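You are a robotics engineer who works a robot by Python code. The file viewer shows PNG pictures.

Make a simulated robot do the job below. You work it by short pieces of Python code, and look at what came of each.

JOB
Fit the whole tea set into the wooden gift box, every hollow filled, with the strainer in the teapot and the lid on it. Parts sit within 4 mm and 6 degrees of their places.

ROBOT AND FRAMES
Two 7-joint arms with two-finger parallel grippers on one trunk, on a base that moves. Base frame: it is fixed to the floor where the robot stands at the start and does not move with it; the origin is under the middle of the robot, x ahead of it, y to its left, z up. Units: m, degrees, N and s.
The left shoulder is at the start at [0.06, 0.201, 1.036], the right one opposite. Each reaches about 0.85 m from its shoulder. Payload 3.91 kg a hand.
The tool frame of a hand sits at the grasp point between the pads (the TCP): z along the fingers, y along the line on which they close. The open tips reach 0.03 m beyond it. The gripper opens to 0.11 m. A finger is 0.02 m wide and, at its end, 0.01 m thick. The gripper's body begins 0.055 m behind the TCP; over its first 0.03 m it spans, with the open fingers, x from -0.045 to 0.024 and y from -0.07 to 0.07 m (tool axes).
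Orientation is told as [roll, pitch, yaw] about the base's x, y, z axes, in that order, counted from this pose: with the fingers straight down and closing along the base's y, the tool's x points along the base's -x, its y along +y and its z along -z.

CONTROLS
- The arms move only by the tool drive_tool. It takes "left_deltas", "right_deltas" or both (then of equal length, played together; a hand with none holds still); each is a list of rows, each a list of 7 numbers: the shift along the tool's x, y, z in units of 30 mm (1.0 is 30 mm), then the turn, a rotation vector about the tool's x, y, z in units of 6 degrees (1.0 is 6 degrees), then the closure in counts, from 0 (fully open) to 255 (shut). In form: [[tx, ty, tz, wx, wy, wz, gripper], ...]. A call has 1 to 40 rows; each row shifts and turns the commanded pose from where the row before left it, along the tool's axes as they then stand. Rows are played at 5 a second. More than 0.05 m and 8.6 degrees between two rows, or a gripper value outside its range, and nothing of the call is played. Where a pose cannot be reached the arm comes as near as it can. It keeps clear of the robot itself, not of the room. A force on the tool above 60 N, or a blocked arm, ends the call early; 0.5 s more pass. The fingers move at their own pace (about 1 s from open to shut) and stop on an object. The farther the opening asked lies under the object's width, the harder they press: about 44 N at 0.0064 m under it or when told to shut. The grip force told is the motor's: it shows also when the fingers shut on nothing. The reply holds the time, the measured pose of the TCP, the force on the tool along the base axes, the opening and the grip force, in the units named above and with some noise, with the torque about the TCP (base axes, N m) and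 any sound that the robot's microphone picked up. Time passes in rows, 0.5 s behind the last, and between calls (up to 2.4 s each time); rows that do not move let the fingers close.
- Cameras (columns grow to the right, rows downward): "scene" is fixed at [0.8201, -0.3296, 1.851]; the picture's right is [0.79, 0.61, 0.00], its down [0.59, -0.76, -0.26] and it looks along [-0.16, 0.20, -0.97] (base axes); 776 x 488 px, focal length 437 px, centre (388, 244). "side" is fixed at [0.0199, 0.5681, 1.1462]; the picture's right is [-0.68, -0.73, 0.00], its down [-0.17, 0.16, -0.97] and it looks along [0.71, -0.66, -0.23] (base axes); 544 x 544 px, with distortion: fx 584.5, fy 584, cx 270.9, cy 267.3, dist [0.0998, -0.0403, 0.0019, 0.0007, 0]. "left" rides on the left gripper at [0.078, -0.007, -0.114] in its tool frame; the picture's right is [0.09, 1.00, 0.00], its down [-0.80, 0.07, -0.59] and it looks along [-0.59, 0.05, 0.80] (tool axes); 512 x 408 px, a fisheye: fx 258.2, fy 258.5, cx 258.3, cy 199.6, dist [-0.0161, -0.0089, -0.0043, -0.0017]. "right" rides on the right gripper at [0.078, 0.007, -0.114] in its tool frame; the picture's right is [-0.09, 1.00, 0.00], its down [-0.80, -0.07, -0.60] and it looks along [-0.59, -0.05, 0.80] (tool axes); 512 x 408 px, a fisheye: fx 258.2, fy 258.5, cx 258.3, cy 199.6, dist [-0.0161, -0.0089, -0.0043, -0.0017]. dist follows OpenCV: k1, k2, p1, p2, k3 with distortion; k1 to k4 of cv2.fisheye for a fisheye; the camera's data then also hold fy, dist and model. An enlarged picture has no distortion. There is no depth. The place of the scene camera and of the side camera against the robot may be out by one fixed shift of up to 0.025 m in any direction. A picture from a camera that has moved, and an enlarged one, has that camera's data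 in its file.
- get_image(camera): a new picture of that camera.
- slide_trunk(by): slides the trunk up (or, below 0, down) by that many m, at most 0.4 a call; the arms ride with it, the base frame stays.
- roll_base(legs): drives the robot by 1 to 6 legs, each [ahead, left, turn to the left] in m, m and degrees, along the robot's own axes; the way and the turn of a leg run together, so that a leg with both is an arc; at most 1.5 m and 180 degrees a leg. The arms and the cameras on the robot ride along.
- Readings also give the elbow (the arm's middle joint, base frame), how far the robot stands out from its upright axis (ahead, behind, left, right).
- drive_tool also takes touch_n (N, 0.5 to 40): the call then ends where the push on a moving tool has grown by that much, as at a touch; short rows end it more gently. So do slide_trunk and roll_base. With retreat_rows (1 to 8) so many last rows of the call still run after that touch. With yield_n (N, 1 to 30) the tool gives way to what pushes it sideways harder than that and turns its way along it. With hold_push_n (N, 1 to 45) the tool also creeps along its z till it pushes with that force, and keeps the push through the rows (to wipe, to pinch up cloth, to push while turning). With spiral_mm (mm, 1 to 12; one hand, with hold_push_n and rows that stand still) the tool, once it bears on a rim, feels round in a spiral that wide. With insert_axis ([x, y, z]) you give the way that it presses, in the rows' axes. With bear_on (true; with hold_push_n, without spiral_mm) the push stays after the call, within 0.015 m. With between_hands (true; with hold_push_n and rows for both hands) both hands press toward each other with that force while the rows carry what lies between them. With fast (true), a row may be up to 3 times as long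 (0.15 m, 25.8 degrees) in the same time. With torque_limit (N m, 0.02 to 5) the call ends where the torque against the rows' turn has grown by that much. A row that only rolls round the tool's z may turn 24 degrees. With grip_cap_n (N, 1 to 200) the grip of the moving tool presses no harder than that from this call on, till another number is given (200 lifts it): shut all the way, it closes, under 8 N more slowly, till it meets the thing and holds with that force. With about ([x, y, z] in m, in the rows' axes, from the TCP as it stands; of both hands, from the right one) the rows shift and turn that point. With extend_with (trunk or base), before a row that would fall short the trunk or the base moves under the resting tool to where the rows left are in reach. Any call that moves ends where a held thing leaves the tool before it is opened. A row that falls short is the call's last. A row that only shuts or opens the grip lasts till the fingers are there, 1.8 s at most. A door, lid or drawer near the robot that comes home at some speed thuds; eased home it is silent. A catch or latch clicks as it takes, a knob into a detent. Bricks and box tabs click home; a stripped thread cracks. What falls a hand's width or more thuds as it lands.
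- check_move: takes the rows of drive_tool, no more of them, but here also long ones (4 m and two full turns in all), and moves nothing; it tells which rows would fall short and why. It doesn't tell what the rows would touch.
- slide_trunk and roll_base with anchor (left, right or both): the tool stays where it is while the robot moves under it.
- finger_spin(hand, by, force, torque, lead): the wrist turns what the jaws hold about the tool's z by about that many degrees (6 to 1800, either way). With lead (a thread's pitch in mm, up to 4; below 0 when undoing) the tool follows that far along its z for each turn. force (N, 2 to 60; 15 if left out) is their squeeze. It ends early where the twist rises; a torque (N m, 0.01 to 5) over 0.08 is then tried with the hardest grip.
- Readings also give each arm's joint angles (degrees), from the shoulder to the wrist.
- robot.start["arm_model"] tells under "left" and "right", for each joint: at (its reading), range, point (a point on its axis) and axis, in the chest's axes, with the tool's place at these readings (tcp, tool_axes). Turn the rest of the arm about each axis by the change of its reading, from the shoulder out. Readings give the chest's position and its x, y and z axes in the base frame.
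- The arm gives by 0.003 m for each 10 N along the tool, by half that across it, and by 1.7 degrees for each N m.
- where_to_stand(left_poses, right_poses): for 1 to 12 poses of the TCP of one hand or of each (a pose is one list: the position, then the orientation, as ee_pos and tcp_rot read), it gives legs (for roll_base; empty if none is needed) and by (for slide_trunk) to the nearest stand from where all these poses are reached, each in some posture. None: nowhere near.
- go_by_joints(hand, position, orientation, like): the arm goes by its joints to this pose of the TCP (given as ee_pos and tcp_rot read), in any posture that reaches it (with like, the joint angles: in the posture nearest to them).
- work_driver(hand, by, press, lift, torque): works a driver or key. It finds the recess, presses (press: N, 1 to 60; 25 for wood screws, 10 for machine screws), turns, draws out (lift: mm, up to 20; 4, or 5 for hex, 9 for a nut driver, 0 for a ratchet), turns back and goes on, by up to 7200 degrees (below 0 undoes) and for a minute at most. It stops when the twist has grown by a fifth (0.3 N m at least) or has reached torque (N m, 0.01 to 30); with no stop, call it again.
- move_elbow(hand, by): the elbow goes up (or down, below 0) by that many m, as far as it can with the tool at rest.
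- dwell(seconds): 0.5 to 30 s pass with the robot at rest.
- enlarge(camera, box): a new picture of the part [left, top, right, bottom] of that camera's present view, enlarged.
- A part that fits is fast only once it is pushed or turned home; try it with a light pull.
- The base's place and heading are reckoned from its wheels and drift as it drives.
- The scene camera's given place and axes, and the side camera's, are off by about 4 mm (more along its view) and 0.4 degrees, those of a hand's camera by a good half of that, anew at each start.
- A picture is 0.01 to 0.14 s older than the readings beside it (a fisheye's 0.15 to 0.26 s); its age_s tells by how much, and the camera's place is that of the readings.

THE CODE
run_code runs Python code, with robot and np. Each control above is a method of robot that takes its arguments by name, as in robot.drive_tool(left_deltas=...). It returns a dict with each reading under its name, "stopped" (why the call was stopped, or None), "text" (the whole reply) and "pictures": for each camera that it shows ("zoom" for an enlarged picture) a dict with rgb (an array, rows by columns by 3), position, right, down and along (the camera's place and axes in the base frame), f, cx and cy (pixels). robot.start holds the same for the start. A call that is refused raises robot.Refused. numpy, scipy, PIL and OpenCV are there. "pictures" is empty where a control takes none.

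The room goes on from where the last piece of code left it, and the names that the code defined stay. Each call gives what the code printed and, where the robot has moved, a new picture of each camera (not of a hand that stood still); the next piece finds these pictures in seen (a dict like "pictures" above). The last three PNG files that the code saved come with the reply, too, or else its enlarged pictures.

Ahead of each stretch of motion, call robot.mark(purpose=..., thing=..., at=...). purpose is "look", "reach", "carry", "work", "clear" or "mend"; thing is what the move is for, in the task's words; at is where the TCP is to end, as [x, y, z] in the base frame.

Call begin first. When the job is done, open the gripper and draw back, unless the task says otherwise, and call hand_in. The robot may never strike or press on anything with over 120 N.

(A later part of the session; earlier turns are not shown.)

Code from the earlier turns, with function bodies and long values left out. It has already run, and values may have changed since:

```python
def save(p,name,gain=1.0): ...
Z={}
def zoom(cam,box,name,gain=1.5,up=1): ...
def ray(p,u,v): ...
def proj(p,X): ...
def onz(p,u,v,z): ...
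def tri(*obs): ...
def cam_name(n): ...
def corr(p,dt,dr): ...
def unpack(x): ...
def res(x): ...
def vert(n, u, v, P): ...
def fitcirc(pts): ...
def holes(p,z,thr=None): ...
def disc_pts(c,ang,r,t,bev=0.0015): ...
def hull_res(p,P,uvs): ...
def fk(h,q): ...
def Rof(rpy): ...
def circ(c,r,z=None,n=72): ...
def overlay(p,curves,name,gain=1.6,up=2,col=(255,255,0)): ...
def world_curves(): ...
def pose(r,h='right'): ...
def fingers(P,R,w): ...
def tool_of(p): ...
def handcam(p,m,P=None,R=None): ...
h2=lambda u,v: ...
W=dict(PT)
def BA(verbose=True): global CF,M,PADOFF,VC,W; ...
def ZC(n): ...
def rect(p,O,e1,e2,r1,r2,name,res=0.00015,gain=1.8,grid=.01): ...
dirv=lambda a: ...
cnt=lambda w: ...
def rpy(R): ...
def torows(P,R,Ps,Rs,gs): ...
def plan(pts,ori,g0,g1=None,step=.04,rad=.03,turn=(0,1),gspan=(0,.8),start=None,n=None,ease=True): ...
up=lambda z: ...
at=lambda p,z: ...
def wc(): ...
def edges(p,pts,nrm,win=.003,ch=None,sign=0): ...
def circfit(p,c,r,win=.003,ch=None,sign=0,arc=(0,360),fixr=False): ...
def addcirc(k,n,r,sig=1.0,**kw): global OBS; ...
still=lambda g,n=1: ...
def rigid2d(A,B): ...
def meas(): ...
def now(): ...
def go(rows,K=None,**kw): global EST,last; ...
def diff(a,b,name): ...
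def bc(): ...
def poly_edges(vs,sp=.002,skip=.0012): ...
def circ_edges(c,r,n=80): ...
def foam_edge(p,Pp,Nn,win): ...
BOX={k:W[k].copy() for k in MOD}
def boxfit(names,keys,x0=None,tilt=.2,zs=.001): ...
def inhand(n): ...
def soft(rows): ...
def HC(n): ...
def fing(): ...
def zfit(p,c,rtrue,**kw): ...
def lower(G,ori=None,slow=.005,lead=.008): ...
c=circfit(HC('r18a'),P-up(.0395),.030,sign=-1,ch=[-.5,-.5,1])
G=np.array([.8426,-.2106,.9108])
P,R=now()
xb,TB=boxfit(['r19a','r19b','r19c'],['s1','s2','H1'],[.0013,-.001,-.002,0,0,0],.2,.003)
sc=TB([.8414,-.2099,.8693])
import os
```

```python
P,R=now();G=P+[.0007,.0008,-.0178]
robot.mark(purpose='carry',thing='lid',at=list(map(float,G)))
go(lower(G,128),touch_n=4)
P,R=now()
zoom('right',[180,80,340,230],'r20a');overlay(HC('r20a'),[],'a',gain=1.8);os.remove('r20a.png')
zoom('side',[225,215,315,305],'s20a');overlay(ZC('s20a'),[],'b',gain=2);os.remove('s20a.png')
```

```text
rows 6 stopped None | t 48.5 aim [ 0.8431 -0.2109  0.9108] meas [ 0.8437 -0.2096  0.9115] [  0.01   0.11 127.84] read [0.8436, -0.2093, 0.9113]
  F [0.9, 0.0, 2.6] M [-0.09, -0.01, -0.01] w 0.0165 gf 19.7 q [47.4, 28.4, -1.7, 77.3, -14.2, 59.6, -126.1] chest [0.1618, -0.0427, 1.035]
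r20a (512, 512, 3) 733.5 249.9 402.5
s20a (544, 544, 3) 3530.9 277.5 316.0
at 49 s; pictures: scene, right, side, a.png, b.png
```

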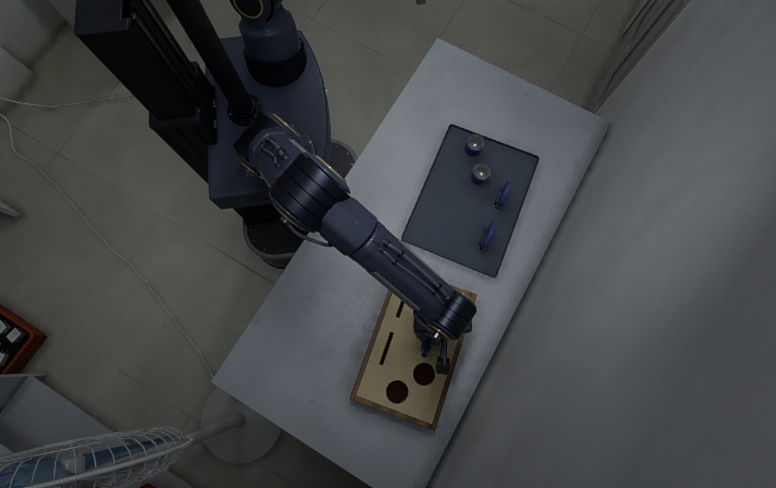

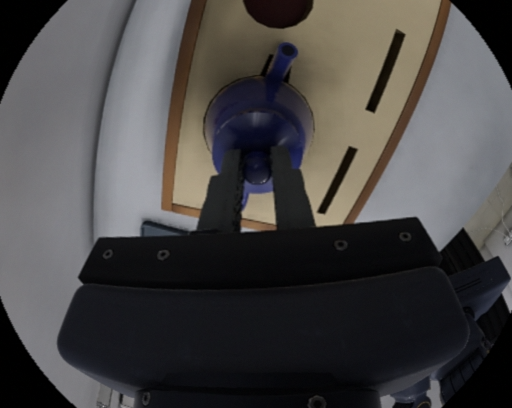

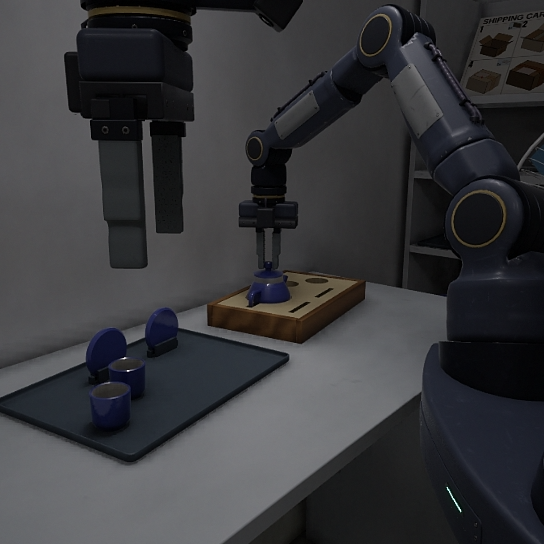

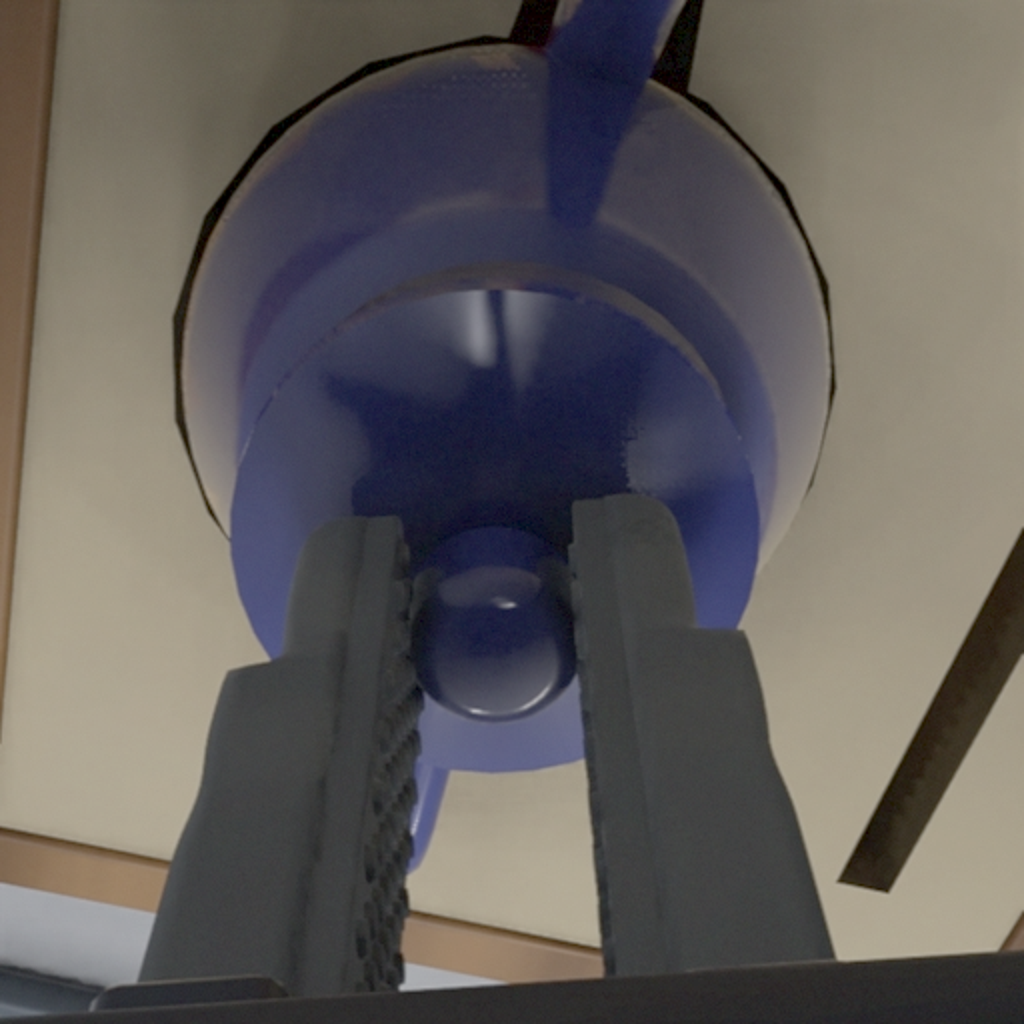

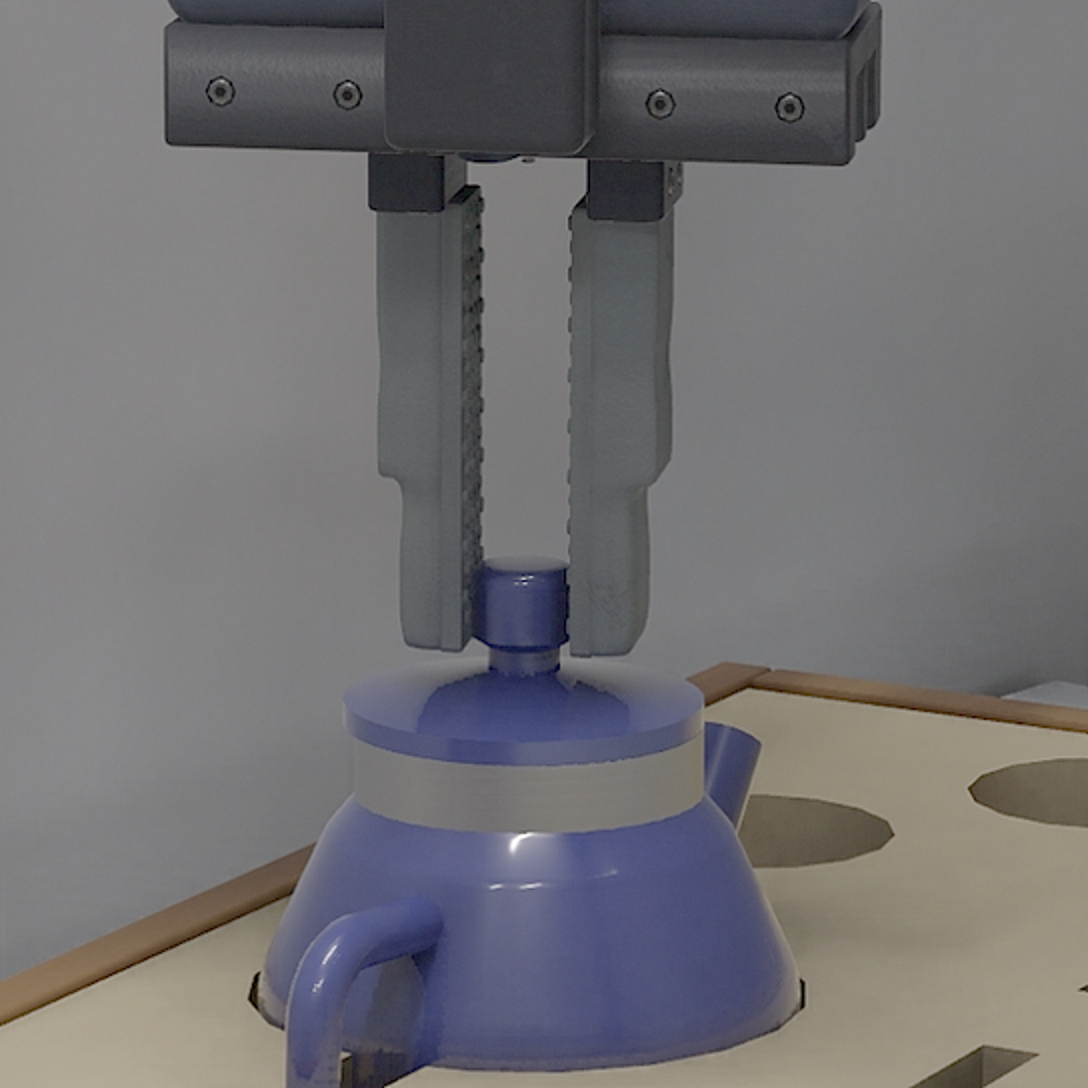

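```python
def arrive(pts,ori,g0,g1=None,tail=(.005,.003,.0012,.0003),**kw):
    """flowing path that eases out downward at its end"""
    pts=[np.array(p,float) for p in pts];pts[-1]=pts[-1]+up(sum(tail));rows=plan(pts,ori,g0,g1,**kw)
    return rows+[[0,0,t/.03,0,0,0,rows[-1][6]] for t in tail]
def zq(cam,box,name):
    Z[name]=robot.enlarge(camera=cam,box=box)['pictures']['zoom']
P,R=now()
robot.mark(purpose='clear',thing='lid',at=list(map(float,P)))
go(still(cnt(.036)))
P,R=now()
G=np.array([.7144,.1828,.8475])
robot.mark(purpose='reach',thing='cup',at=list(map(float,G)))
go(arrive([at(P,.965),at(G,.94),at(G,.872)],115,cnt(.036),cnt(.064),rad=[.03,.045],turn=(.15,.8),gspan=(.1,.6),tail=(.004,.001)))
P,R=now()
zq('right',[170,80,350,230],'r21a')
c=zfit(HC('r21a'),at(G,.829),.022,sign=1,ch=[-1,-.3,1],win=.0025);print(c,R.T@(c[0]-P));cupc=c[0]
overlay(HC('r21a'),[circ(c[0],.022)]+fing(),'a',gain=1.8)
zq('side',[70,315,180,425],'s21a');overlay(ZC('s21a'),wc()[1:2]+fing(),'b',gain=2)
zq('scene',[400,285,470,360],'t21a');overlay(ZC('t21a'),[circ([.8407,-.2096,0],.030,.873),circ([.8407,-.2096,0],.0088,.893)],'c',up=1)
```

```text
rows 1 stopped None | t 49.3 aim [ 0.8433 -0.2104  0.911 ] meas [ 0.8443 -0.2101  0.9095] [  0.05  -0.4  128.31] read [0.8437, -0.2103, 0.9098]
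  F [-0.5, 0.0, 0.1] M [0.02, 0.0, -0.01] w 0.0357 gf 0.1 q [47.7, 28.7, -1.5, 77.0, -13.9, 60.0, -126.9] chest [0.162, -0.0428, 1.0349]
   ['right_mean force: [0.06, -0.24, 1.54]']
rows 18 stopped None | t 53.2 aim [0.7144 0.1828 0.872 ] meas [0.7146 0.1835 0.8731] [ -0.21  -0.04 115.08] read [0.7148, 0.1831, 0.8738]
  F [0.4, -0.7, 0.8] M [0.0, 0.01, -0.03] w 0.0624 gf 0.1 q [1.9, 45.3, 1.0, 81.5, -25.5, 55.2, -56.4] chest [0.1622, -0.0422, 1.0355]
(array([0.7145, 0.1826, 0.8287]), 0.05, 90) [0.0005 0.0004 0.0439]
at 53 s; pictures: scene, right, side, a.png, b.png, c.png
```

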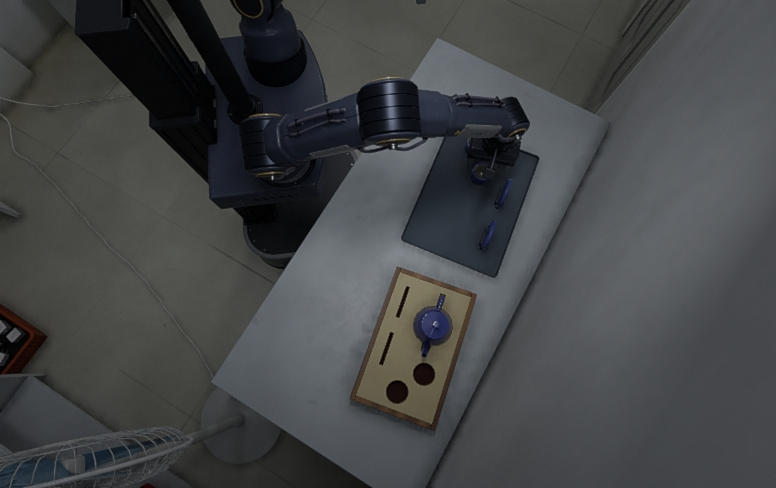

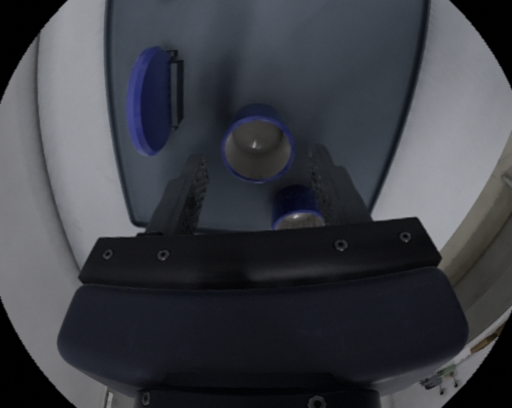

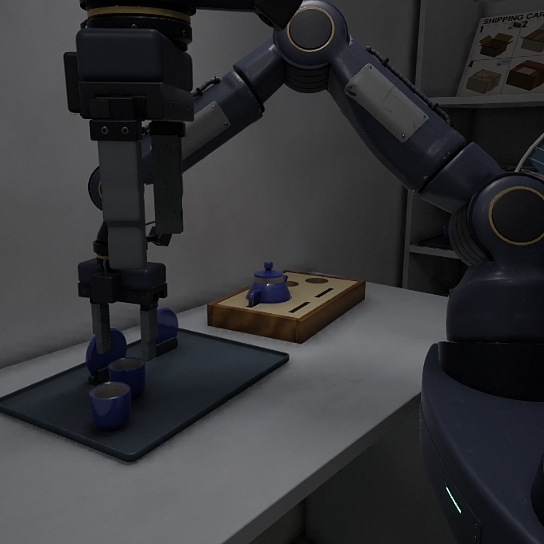

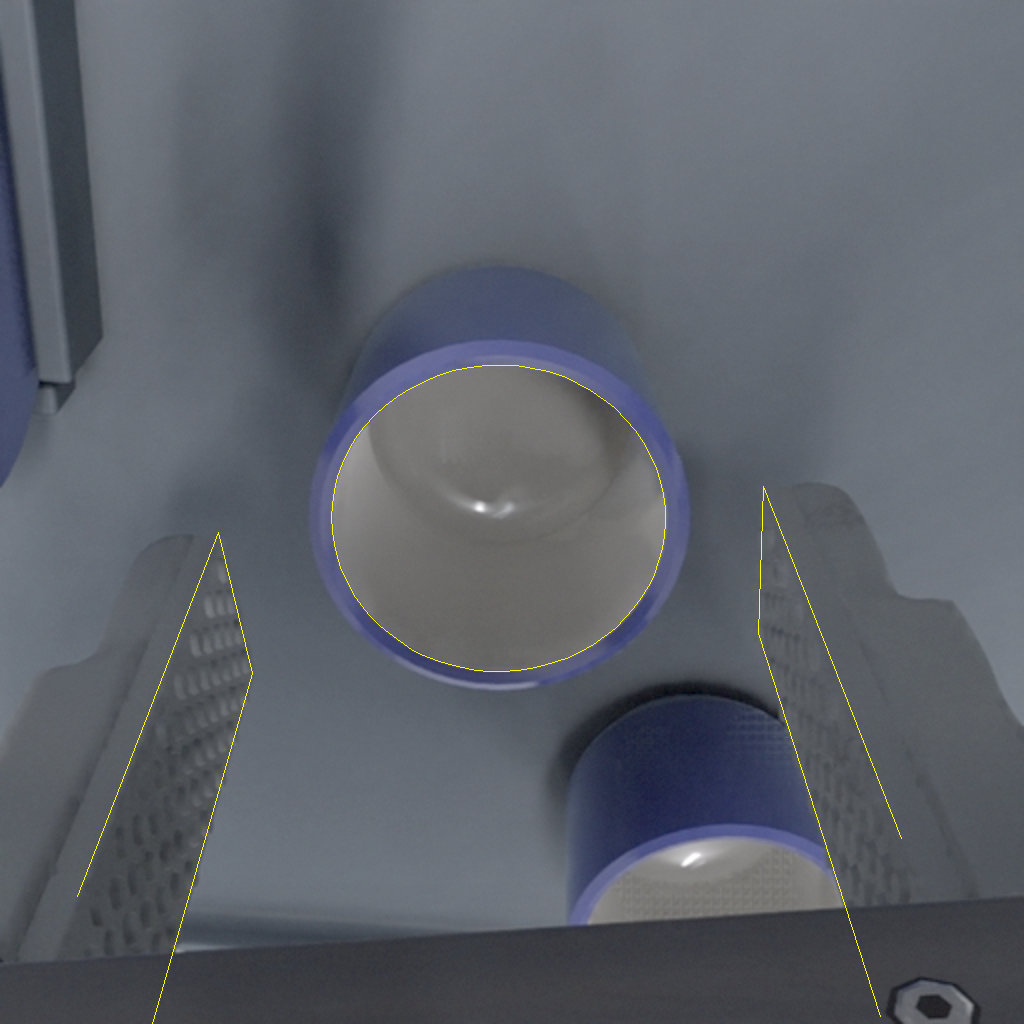

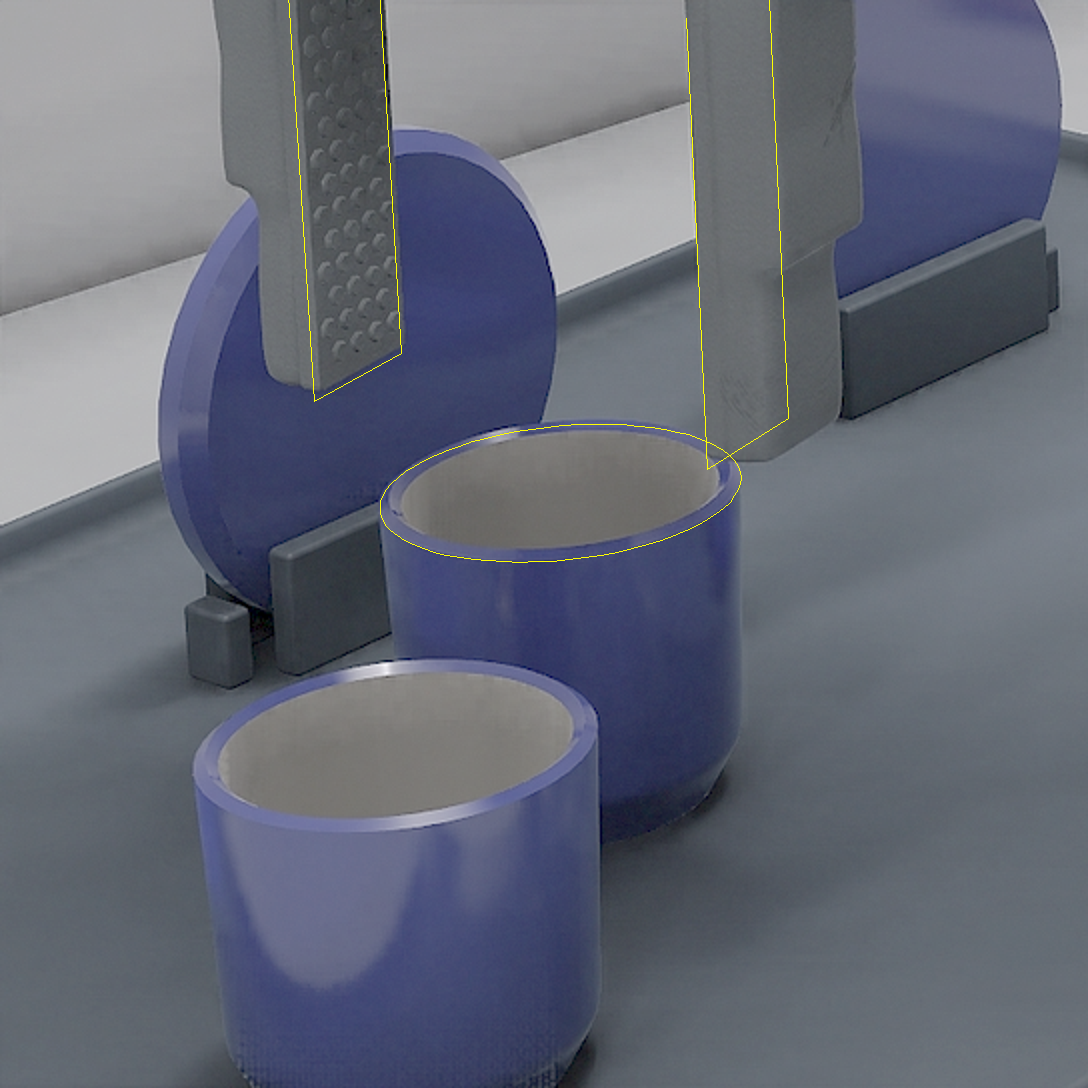

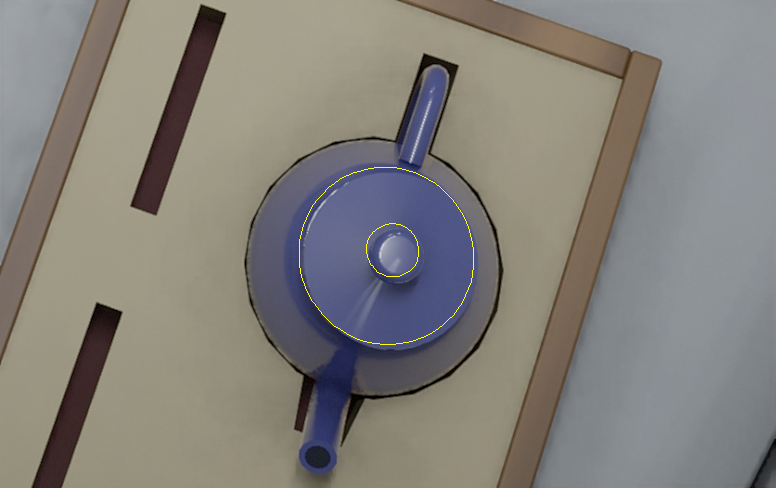

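```python
G=np.array([.7145,.1828,.8473])
robot.mark(purpose='reach',thing='cup',at=list(map(float,G)))
go(plan([G],115,cnt(.0625),step=.015)+still(255),grip_cap_n=24)
P,R=now()
zq('right',[170,80,350,230],'r22a');zq('right',[100,30,200,190],'r22b');E22=now()
c=zfit(HC('r22a'),P-up(.018),.022,sign=1,ch=[-1,-.3,1],win=.002);print(c,R.T@(c[0]-P));cup_in=R.T@(c[0]-P)
overlay(HC('r22a'),[circ(c[0],.022)]+fing(),'a',gain=1.8)
```

```text
rows 3 stopped None | t 55.2 aim [0.7145 0.1828 0.8473] meas [0.714  0.1818 0.8484] [  0.27   0.07 115.14] read [0.7142, 0.1818, 0.849]
  F [-0.5, -0.5, 0.6] M [0.02, 0.0, 0.04] w 0.0487 gf 21.4 q [2.7, 48.0, 0.6, 81.6, -26.0, 52.6, -56.2] chest [0.1623, -0.0421, 1.0355]
(array([0.7141, 0.1828, 0.8303]), 0.04, 90) [-0.0004  0.      0.0174]
at 55 s; pictures: scene, right, side, a.png
```

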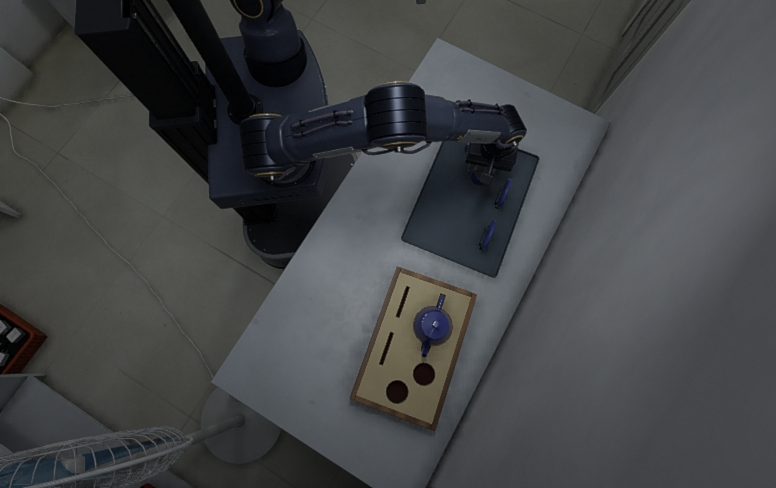

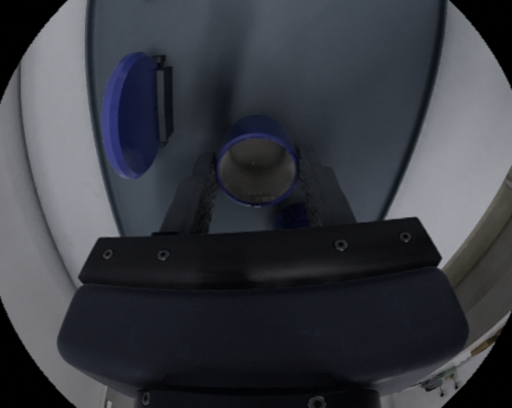

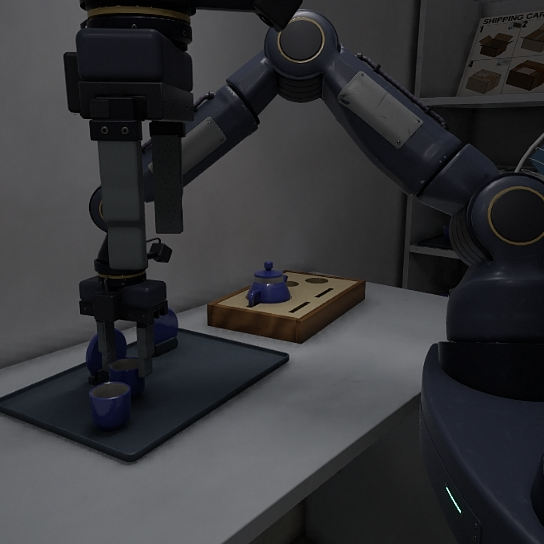

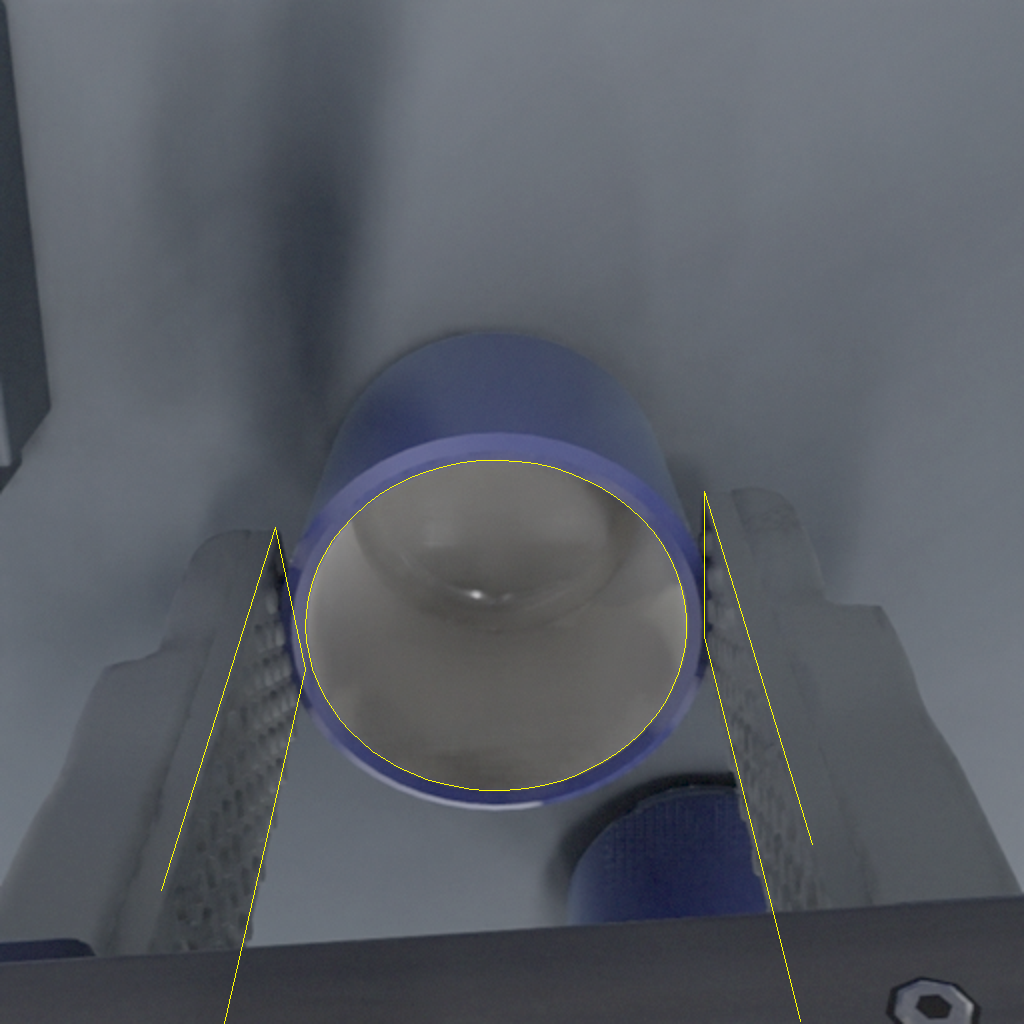

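```python
OFF=np.array([.00135,-.001,0])
P,R=now();G=at(BOX['H1']+OFF-R@[cup_in[0],cup_in[1],0],.856)
robot.mark(purpose='carry',thing='cup',at=list(map(float,G)))
go(arrive([at(P,.96),[.83,-.14,.988],at(G,.982),at(G,.889)],115,255,rad=[.06,.1,.045],tail=(.008,.005,.003,.001,.0003)),K=.35)
P,R=now()
zq('right',[170,80,350,230],'r23a');zq('right',[270,0,440,230],'r23b');zq('right',[170,0,350,130],'r23c')
c=zfit(HC('r23a'),P-up(.018),.022,sign=1,ch=[-1,-.3,1],win=.002);print(c,R.T@(c[0]-P))
xb,TB=boxfit(['r23a','r23b','r23c'],['s1','s2','H1','H2'],[.0013,-.001,-.002,0,0,0],.2,.003);hc=TB(BOX['H1']);print('  hollow from cup',hc-c[0],'in tool',R.T@(hc-c[0]))
overlay(HC('r23a'),[circ(hc,.0257)],'a',gain=1.8)
zq('side',[245,215,335,305],'s23a');overlay(ZC('s23a'),[circ(BOX['H1'],.0257),circ(BOX['H1'],.0248,P[2]-.0165)],'b',gain=2)
```

```text
rows 25 stopped None | t 60.7 aim [ 0.8899 -0.3106  0.889 ] meas [ 0.8901 -0.3113  0.887 ] [ -0.23   0.12 115.11] read [0.8901, -0.3106, 0.8869]
  F [0.1, -0.2, 0.1] M [0.0, 0.01, 0.02] w 0.0487 gf 21.7 q [57.4, 39.3, -4.0, 57.3, -7.9, 65.9, -128.3] chest [0.1626, -0.0439, 1.0349]
(array([ 0.8898, -0.3105,  0.8708]), 0.05, 90) [-0.0004  0.      0.0175]
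boxfit n 348 med 0.06 mm  shift [ 1.454  -1.1816  0.442 ] rot [-0.0143 -0.0171 -0.1315]
  hollow from cup [-0.0003 -0.0001 -0.0471] in tool [-0.0001  0.0003  0.0471]
at 61 s; pictures: scene, right, side, a.png, b.png
```

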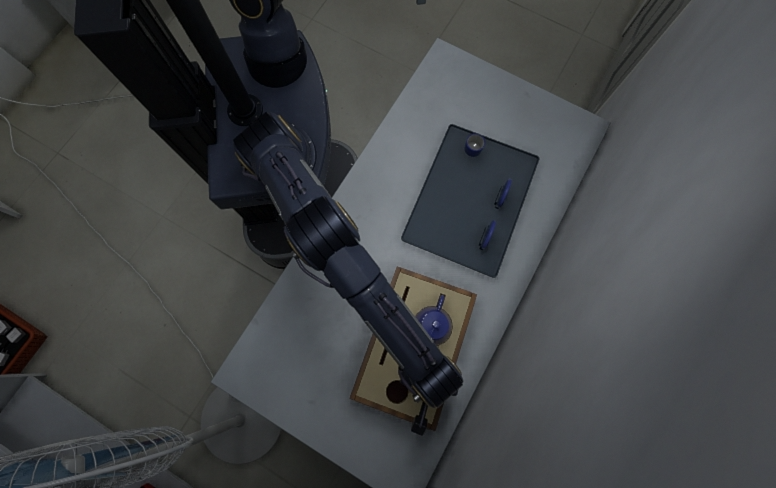

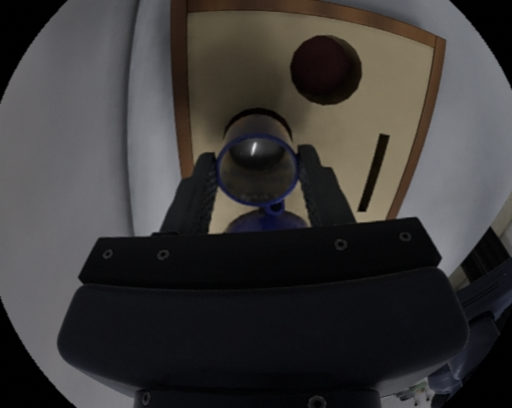

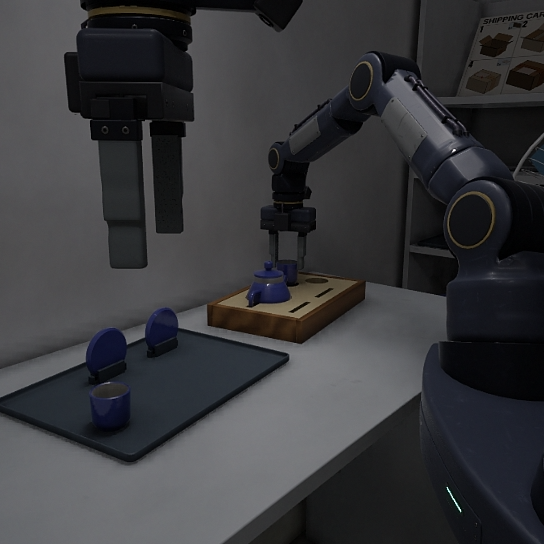

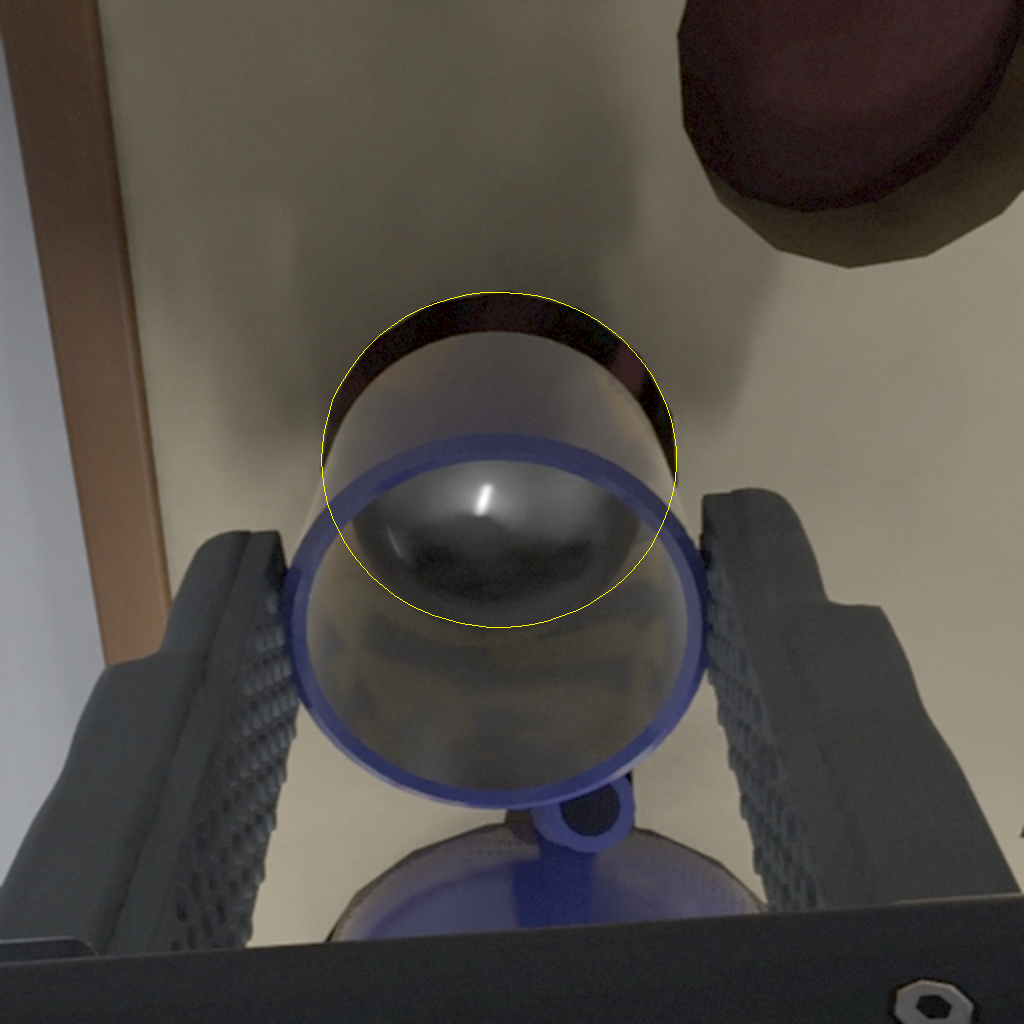

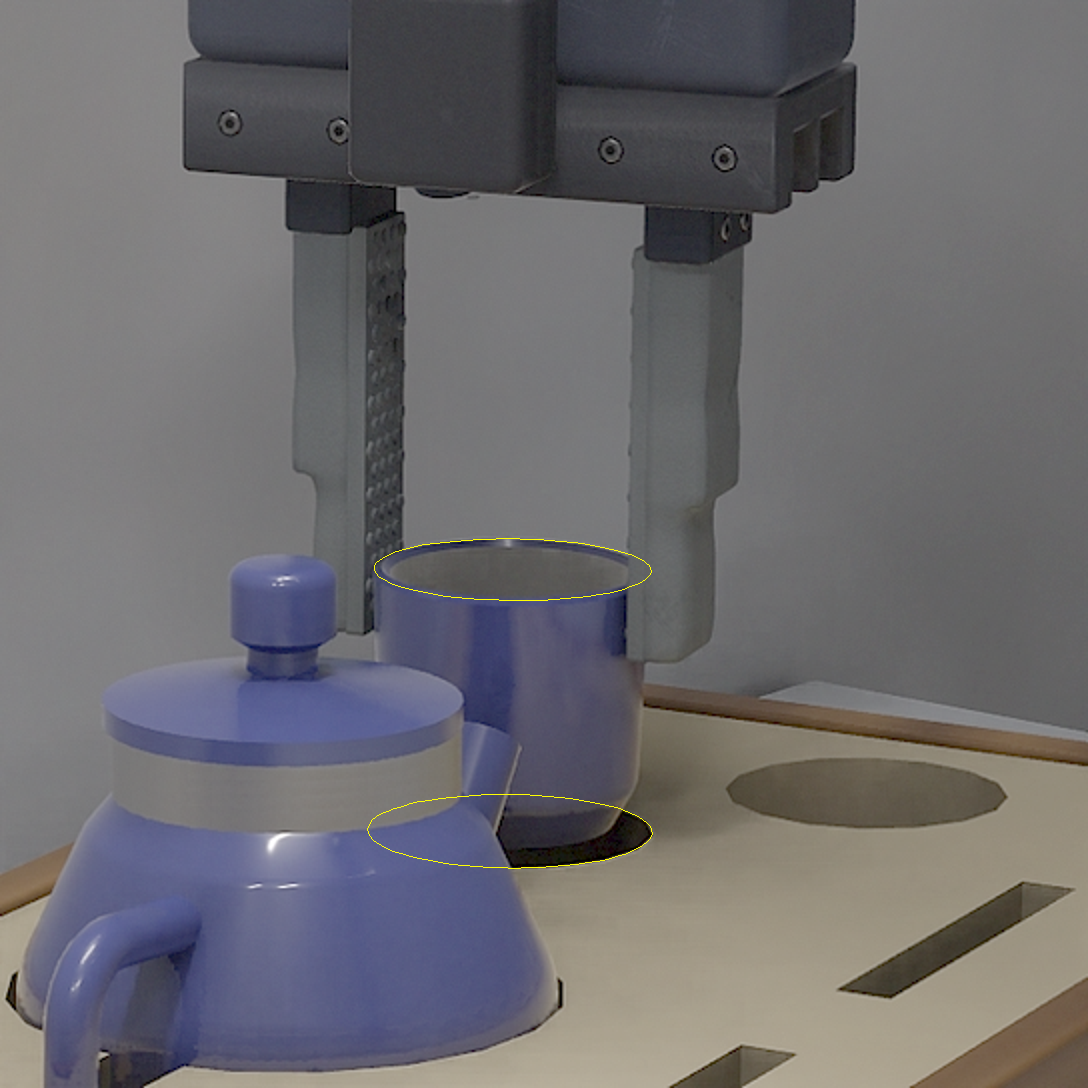

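```python
P,R=now();G=P+[-.0003,-.0001,-.0325]
robot.mark(purpose='carry',thing='cup',at=list(map(float,G)))
go(lower(G),touch_n=4)
P,R=now()
zq('right',[170,80,350,230],'r24a');zq('right',[270,0,460,230],'r24b');zq('right',[170,0,350,130],'r24c')
c=zfit(HC('r24a'),P-up(.018),.022,sign=1,ch=[-1,-.3,1],win=.002);print(c,R.T@(c[0]-P))
xb,TB=boxfit(['r24a','r24b','r24c'],['s2','H1','H2'],[.0013,-.001,-.001,0,0,0],.2,.003);hc=TB(BOX['H1']);print('  hollow from cup',hc-c[0],'in tool',R.T@(hc-c[0]))
overlay(HC('r24a'),[],'a',gain=1.8,up=1)
zq('side',[245,215,335,305],'s24a');overlay(ZC('s24a'),[],'b',gain=2,up=1)
```

```text
rows 9 stopped None | t 62.8 aim [ 0.8897 -0.311   0.8558] meas [ 0.8907 -0.3113  0.8555] [ -0.22   0.13 115.12] read [0.891, -0.3109, 0.8556]
  F [0.2, 0.0, 0.4] M [0.0, 0.02, 0.03] w 0.0487 gf 21.2 q [58.0, 41.9, -3.9, 58.3, -7.9, 62.2, -128.2] chest [0.1626, -0.0439, 1.0349]
(array([ 0.8899, -0.3108,  0.8383]), 0.05, 90) [-0.0004  0.      0.0174]
boxfit n 233 med 0.08 mm  shift [ 0.9796 -1.0681 -0.8365] rot [ 0.0038 -0.0503 -0.0138]
  hollow from cup [-0.0007  0.0004 -0.0158] in tool [-0.0007  0.0004  0.0158]
at 63 s; pictures: scene, right, side, a.png, b.png
```

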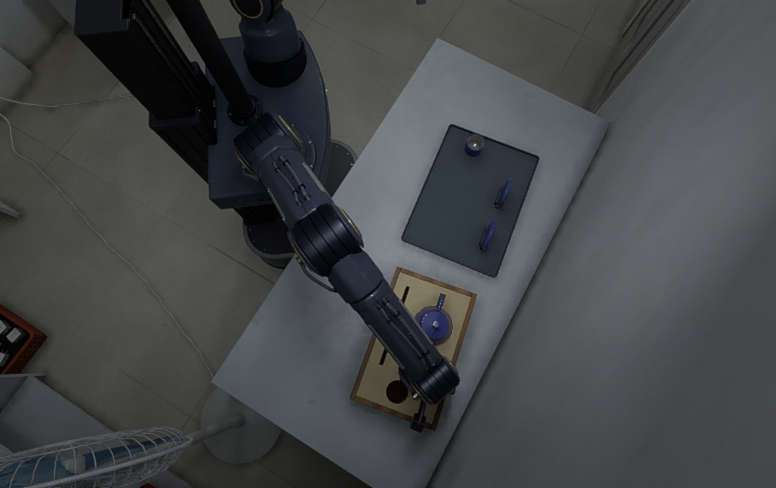

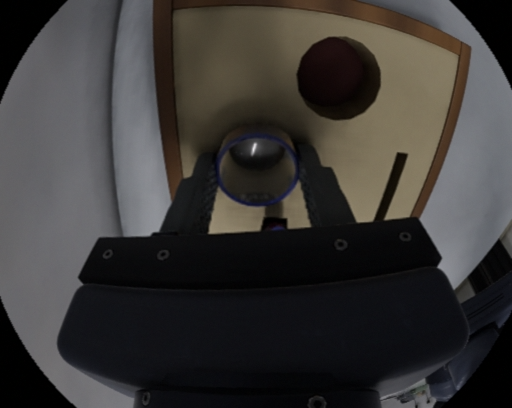

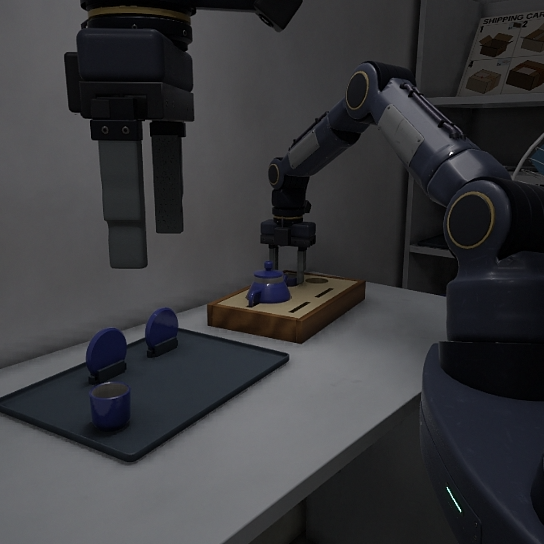

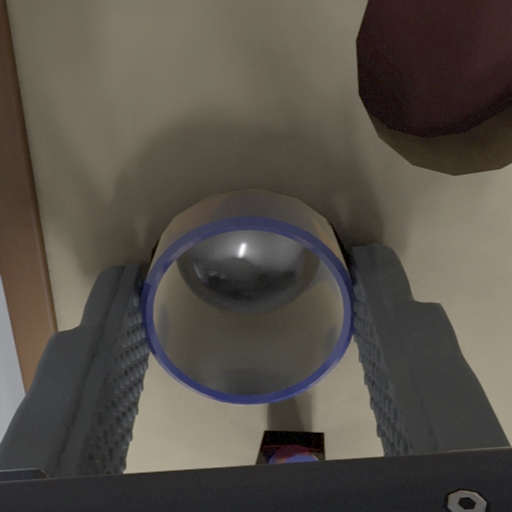

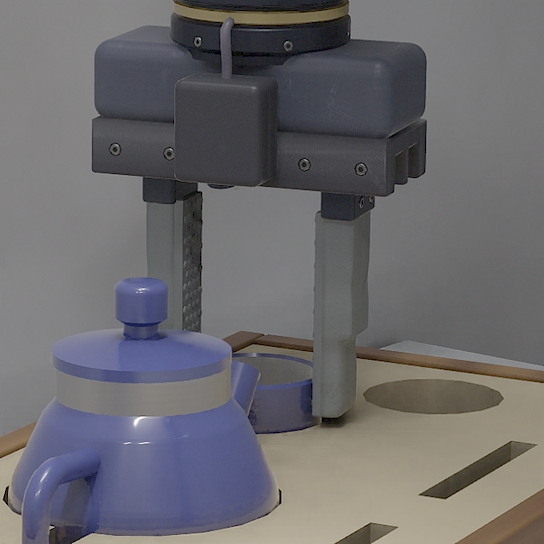

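```python
P,R=now()
robot.mark(purpose='carry',thing='cup',at=list(map(float,P-up(.0016))))
go([[0,0,.03,0,0,0,255],[0,0,.023,0,0,0,255]],touch_n=3)
P,R=now()
robot.mark(purpose='clear',thing='cup',at=list(map(float,P)))
go(still(cnt(.063)))
P,R=now()
zq('right',[170,80,350,230],'r24a');zq('right',[270,0,460,230],'r24b');zq('right',[170,0,350,130],'r24c')
c=zfit(HC('r24a'),P-up(.017),.022,sign=1,ch=[-1,-.3,1],win=.002);print(c,R.T@(c[0]-P))
xb,TB=boxfit(['r24a','r24b','r24c'],['s2','H1','H2'],[.0013,-.001,-.001,0,0,0],.2,.003);hc=TB(BOX['H1']);print('  hollow from cup',hc-c[0],'in tool',R.T@(hc-c[0]))
```

```text
rows 2 stopped stopped in row 2 (right hand): the force on the tool changed by as much as was asked; the commanded pose now lies on the row's line, as far along as the tool got | t 64.0 aim [ 0.89   -0.3111  0.8541] meas [ 0.8907 -0.3112  0.8555] [ -0.22   0.15 115.12] read [0.8909, -0.3108, 0.8556]
  F [0.7, -1.2, 2.1] M [-0.01, 0.01, 0.02] w 0.0487 gf 21.6 q [58.0, 41.9, -3.9, 58.3, -7.9, 62.1, -128.2] chest [0.1626, -0.0439, 1.0349]
   ["stopped in row 2 (right hand): the force on the tool changed by as much as was asked; the commanded pose now lies on the row's line, as far along as the tool got"]
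rows 1 stopped None | t 64.8 aim [ 0.8907 -0.3112  0.8555] meas [ 0.8904 -0.3109  0.8551] [ -0.13   0.13 115.13] read [0.8906, -0.3105, 0.8552]
  F [-0.7, -0.5, -0.5] M [0.01, -0.03, -0.01] w 0.0628 gf 0.1 q [57.9, 41.9, -4.0, 58.4, -7.9, 62.2, -128.1] chest [0.1626, -0.0439, 1.0349]
   ['right_mean force: [0.33, -0.58, 0.48]']
(array([ 0.891 , -0.311 ,  0.8381]), 0.04, 90) [ 0.     -0.0004  0.0172]
boxfit n 252 med 0.09 mm  shift [ 1.9672 -1.5777 -1.0311] rot [ 0.0022 -0.0876  0.0062]
  hollow from cup [-0.0007  0.0002 -0.0158] in tool [-0.0005  0.0006  0.0158]
at 65 s; pictures: scene, right, side, 202_zoom.png, 203_zoom.png, 204_zoom.png
```

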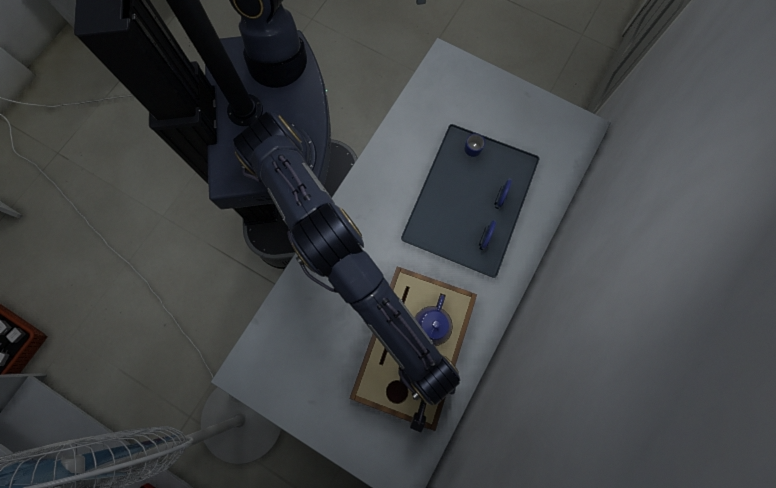

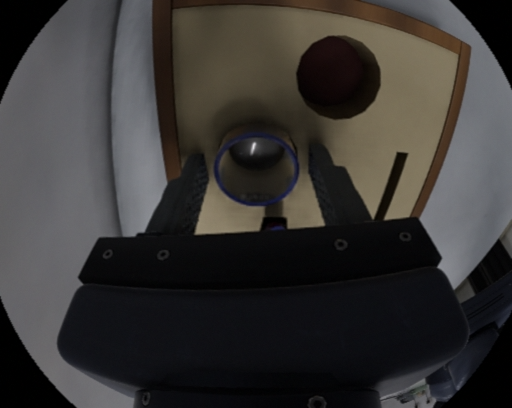

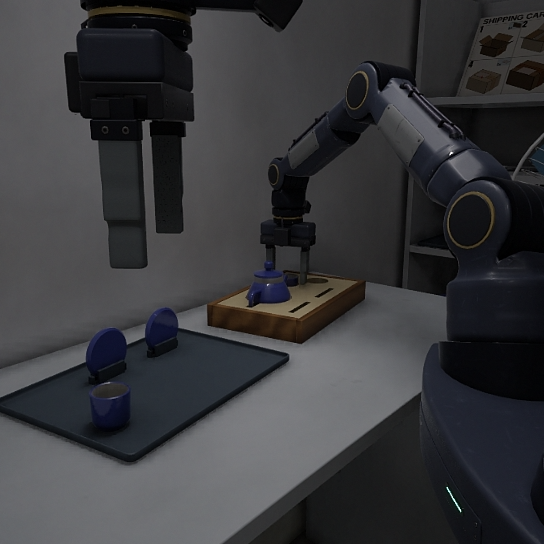

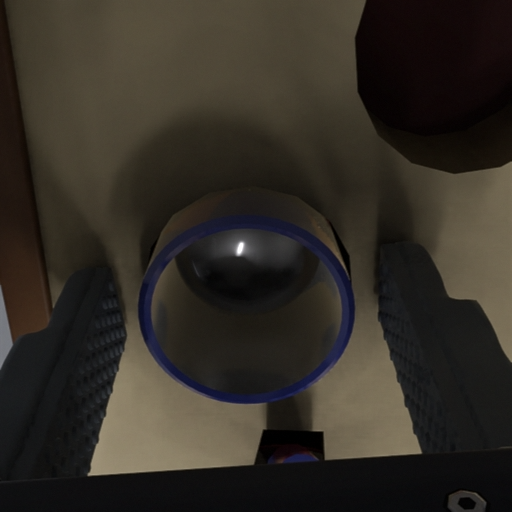

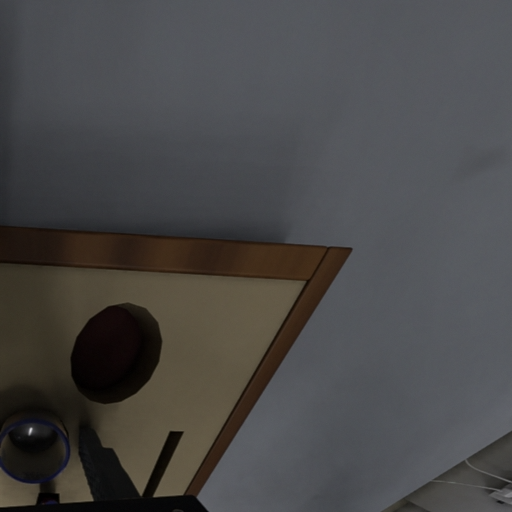

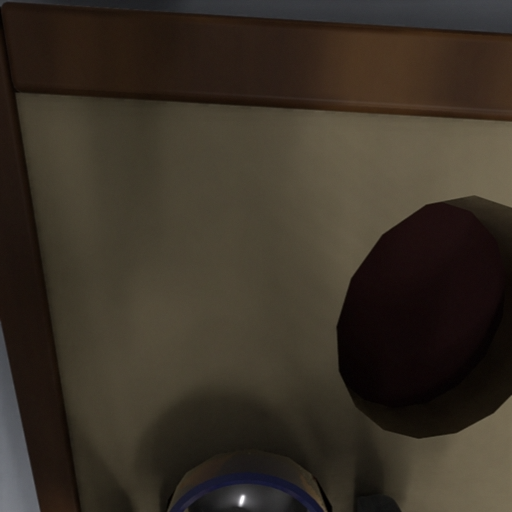

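```python
P,R=now()
G=np.array([.655,.2407,.8473])
robot.mark(purpose='reach',thing='cup',at=list(map(float,G)))
go(arrive([at(P,.965),at(G,.94),at(G,.872)],115,cnt(.063),rad=[.05,.05],tail=(.004,.001)),K=.4)
P,R=now()
zq('right',[170,80,350,230],'r25a')
c=zfit(HC('r25a'),at(G,.829),.022,sign=1,ch=[-1,-.3,1],win=.0025);print(c,R.T@(c[0]-P))
overlay(HC('r25a'),[circ(c[0],.022)]+fing(),'a',gain=1.8,up=1)
if np.linalg.norm((c[0]-G)[:2])<.0025 and c[1]<.12 and c[2]>80:
    G=at(.7*c[0]+.3*G,.8473)
    robot.mark(purpose='reach',thing='cup',at=list(map(float,G)))
    go(plan([G],115,cnt(.063),step=.015)+still(255),grip_cap_n=24)
    P,R=now()
    zq('right',[170,80,350,230],'r26a')
    c=zfit(HC('r26a'),P-up(.018),.022,sign=1,ch=[-1,-.3,1],win=.002);print(c,R.T@(c[0]-P));cup_in=R.T@(c[0]-P)
    overlay(HC('r26a'),[circ(c[0],.022)]+fing(),'b',gain=1.8,up=1)
zq('side',[75,300,190,395],'ssau2');zq('scene',[465,170,525,262],'tsau2')
overlay(ZC('ssau2'),[],'c',gain=2)
```

```text
rows 24 stopped None | t 69.9 aim [0.655  0.2407 0.872 ] meas [0.6552 0.2412 0.8754] [ -0.09  -0.24 115.05] read [0.6551, 0.241, 0.8757]
  F [0.4, -0.5, -0.3] M [0.02, 0.01, -0.01] w 0.0628 gf 0.0 q [-6.2, 48.7, 2.5, 81.0, -26.4, 56.0, -46.3] chest [0.1621, -0.0423, 1.0352]
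(array([0.6544, 0.2398, 0.8284]), 0.05, 90) [0.0007 0.0011 0.045 ]
rows 3 stopped None | t 71.7 aim [0.6546 0.2401 0.8473] meas [0.6542 0.2404 0.8483] [  0.22   0.04 114.68] read [0.6541, 0.2407, 0.8484]
  F [0.0, -0.5, -0.9] M [-0.02, -0.02, -0.01] w 0.0489 gf 21.7 q [-5.6, 51.2, 1.8, 81.5, -26.9, 53.0, -45.5] chest [0.1621, -0.0423, 1.0352]
(array([0.6542, 0.2405, 0.8289]), 0.04, 90) [-0.0004  0.      0.0188]
at 72 s; pictures: scene, right, side, a.png, b.png, c.png
```

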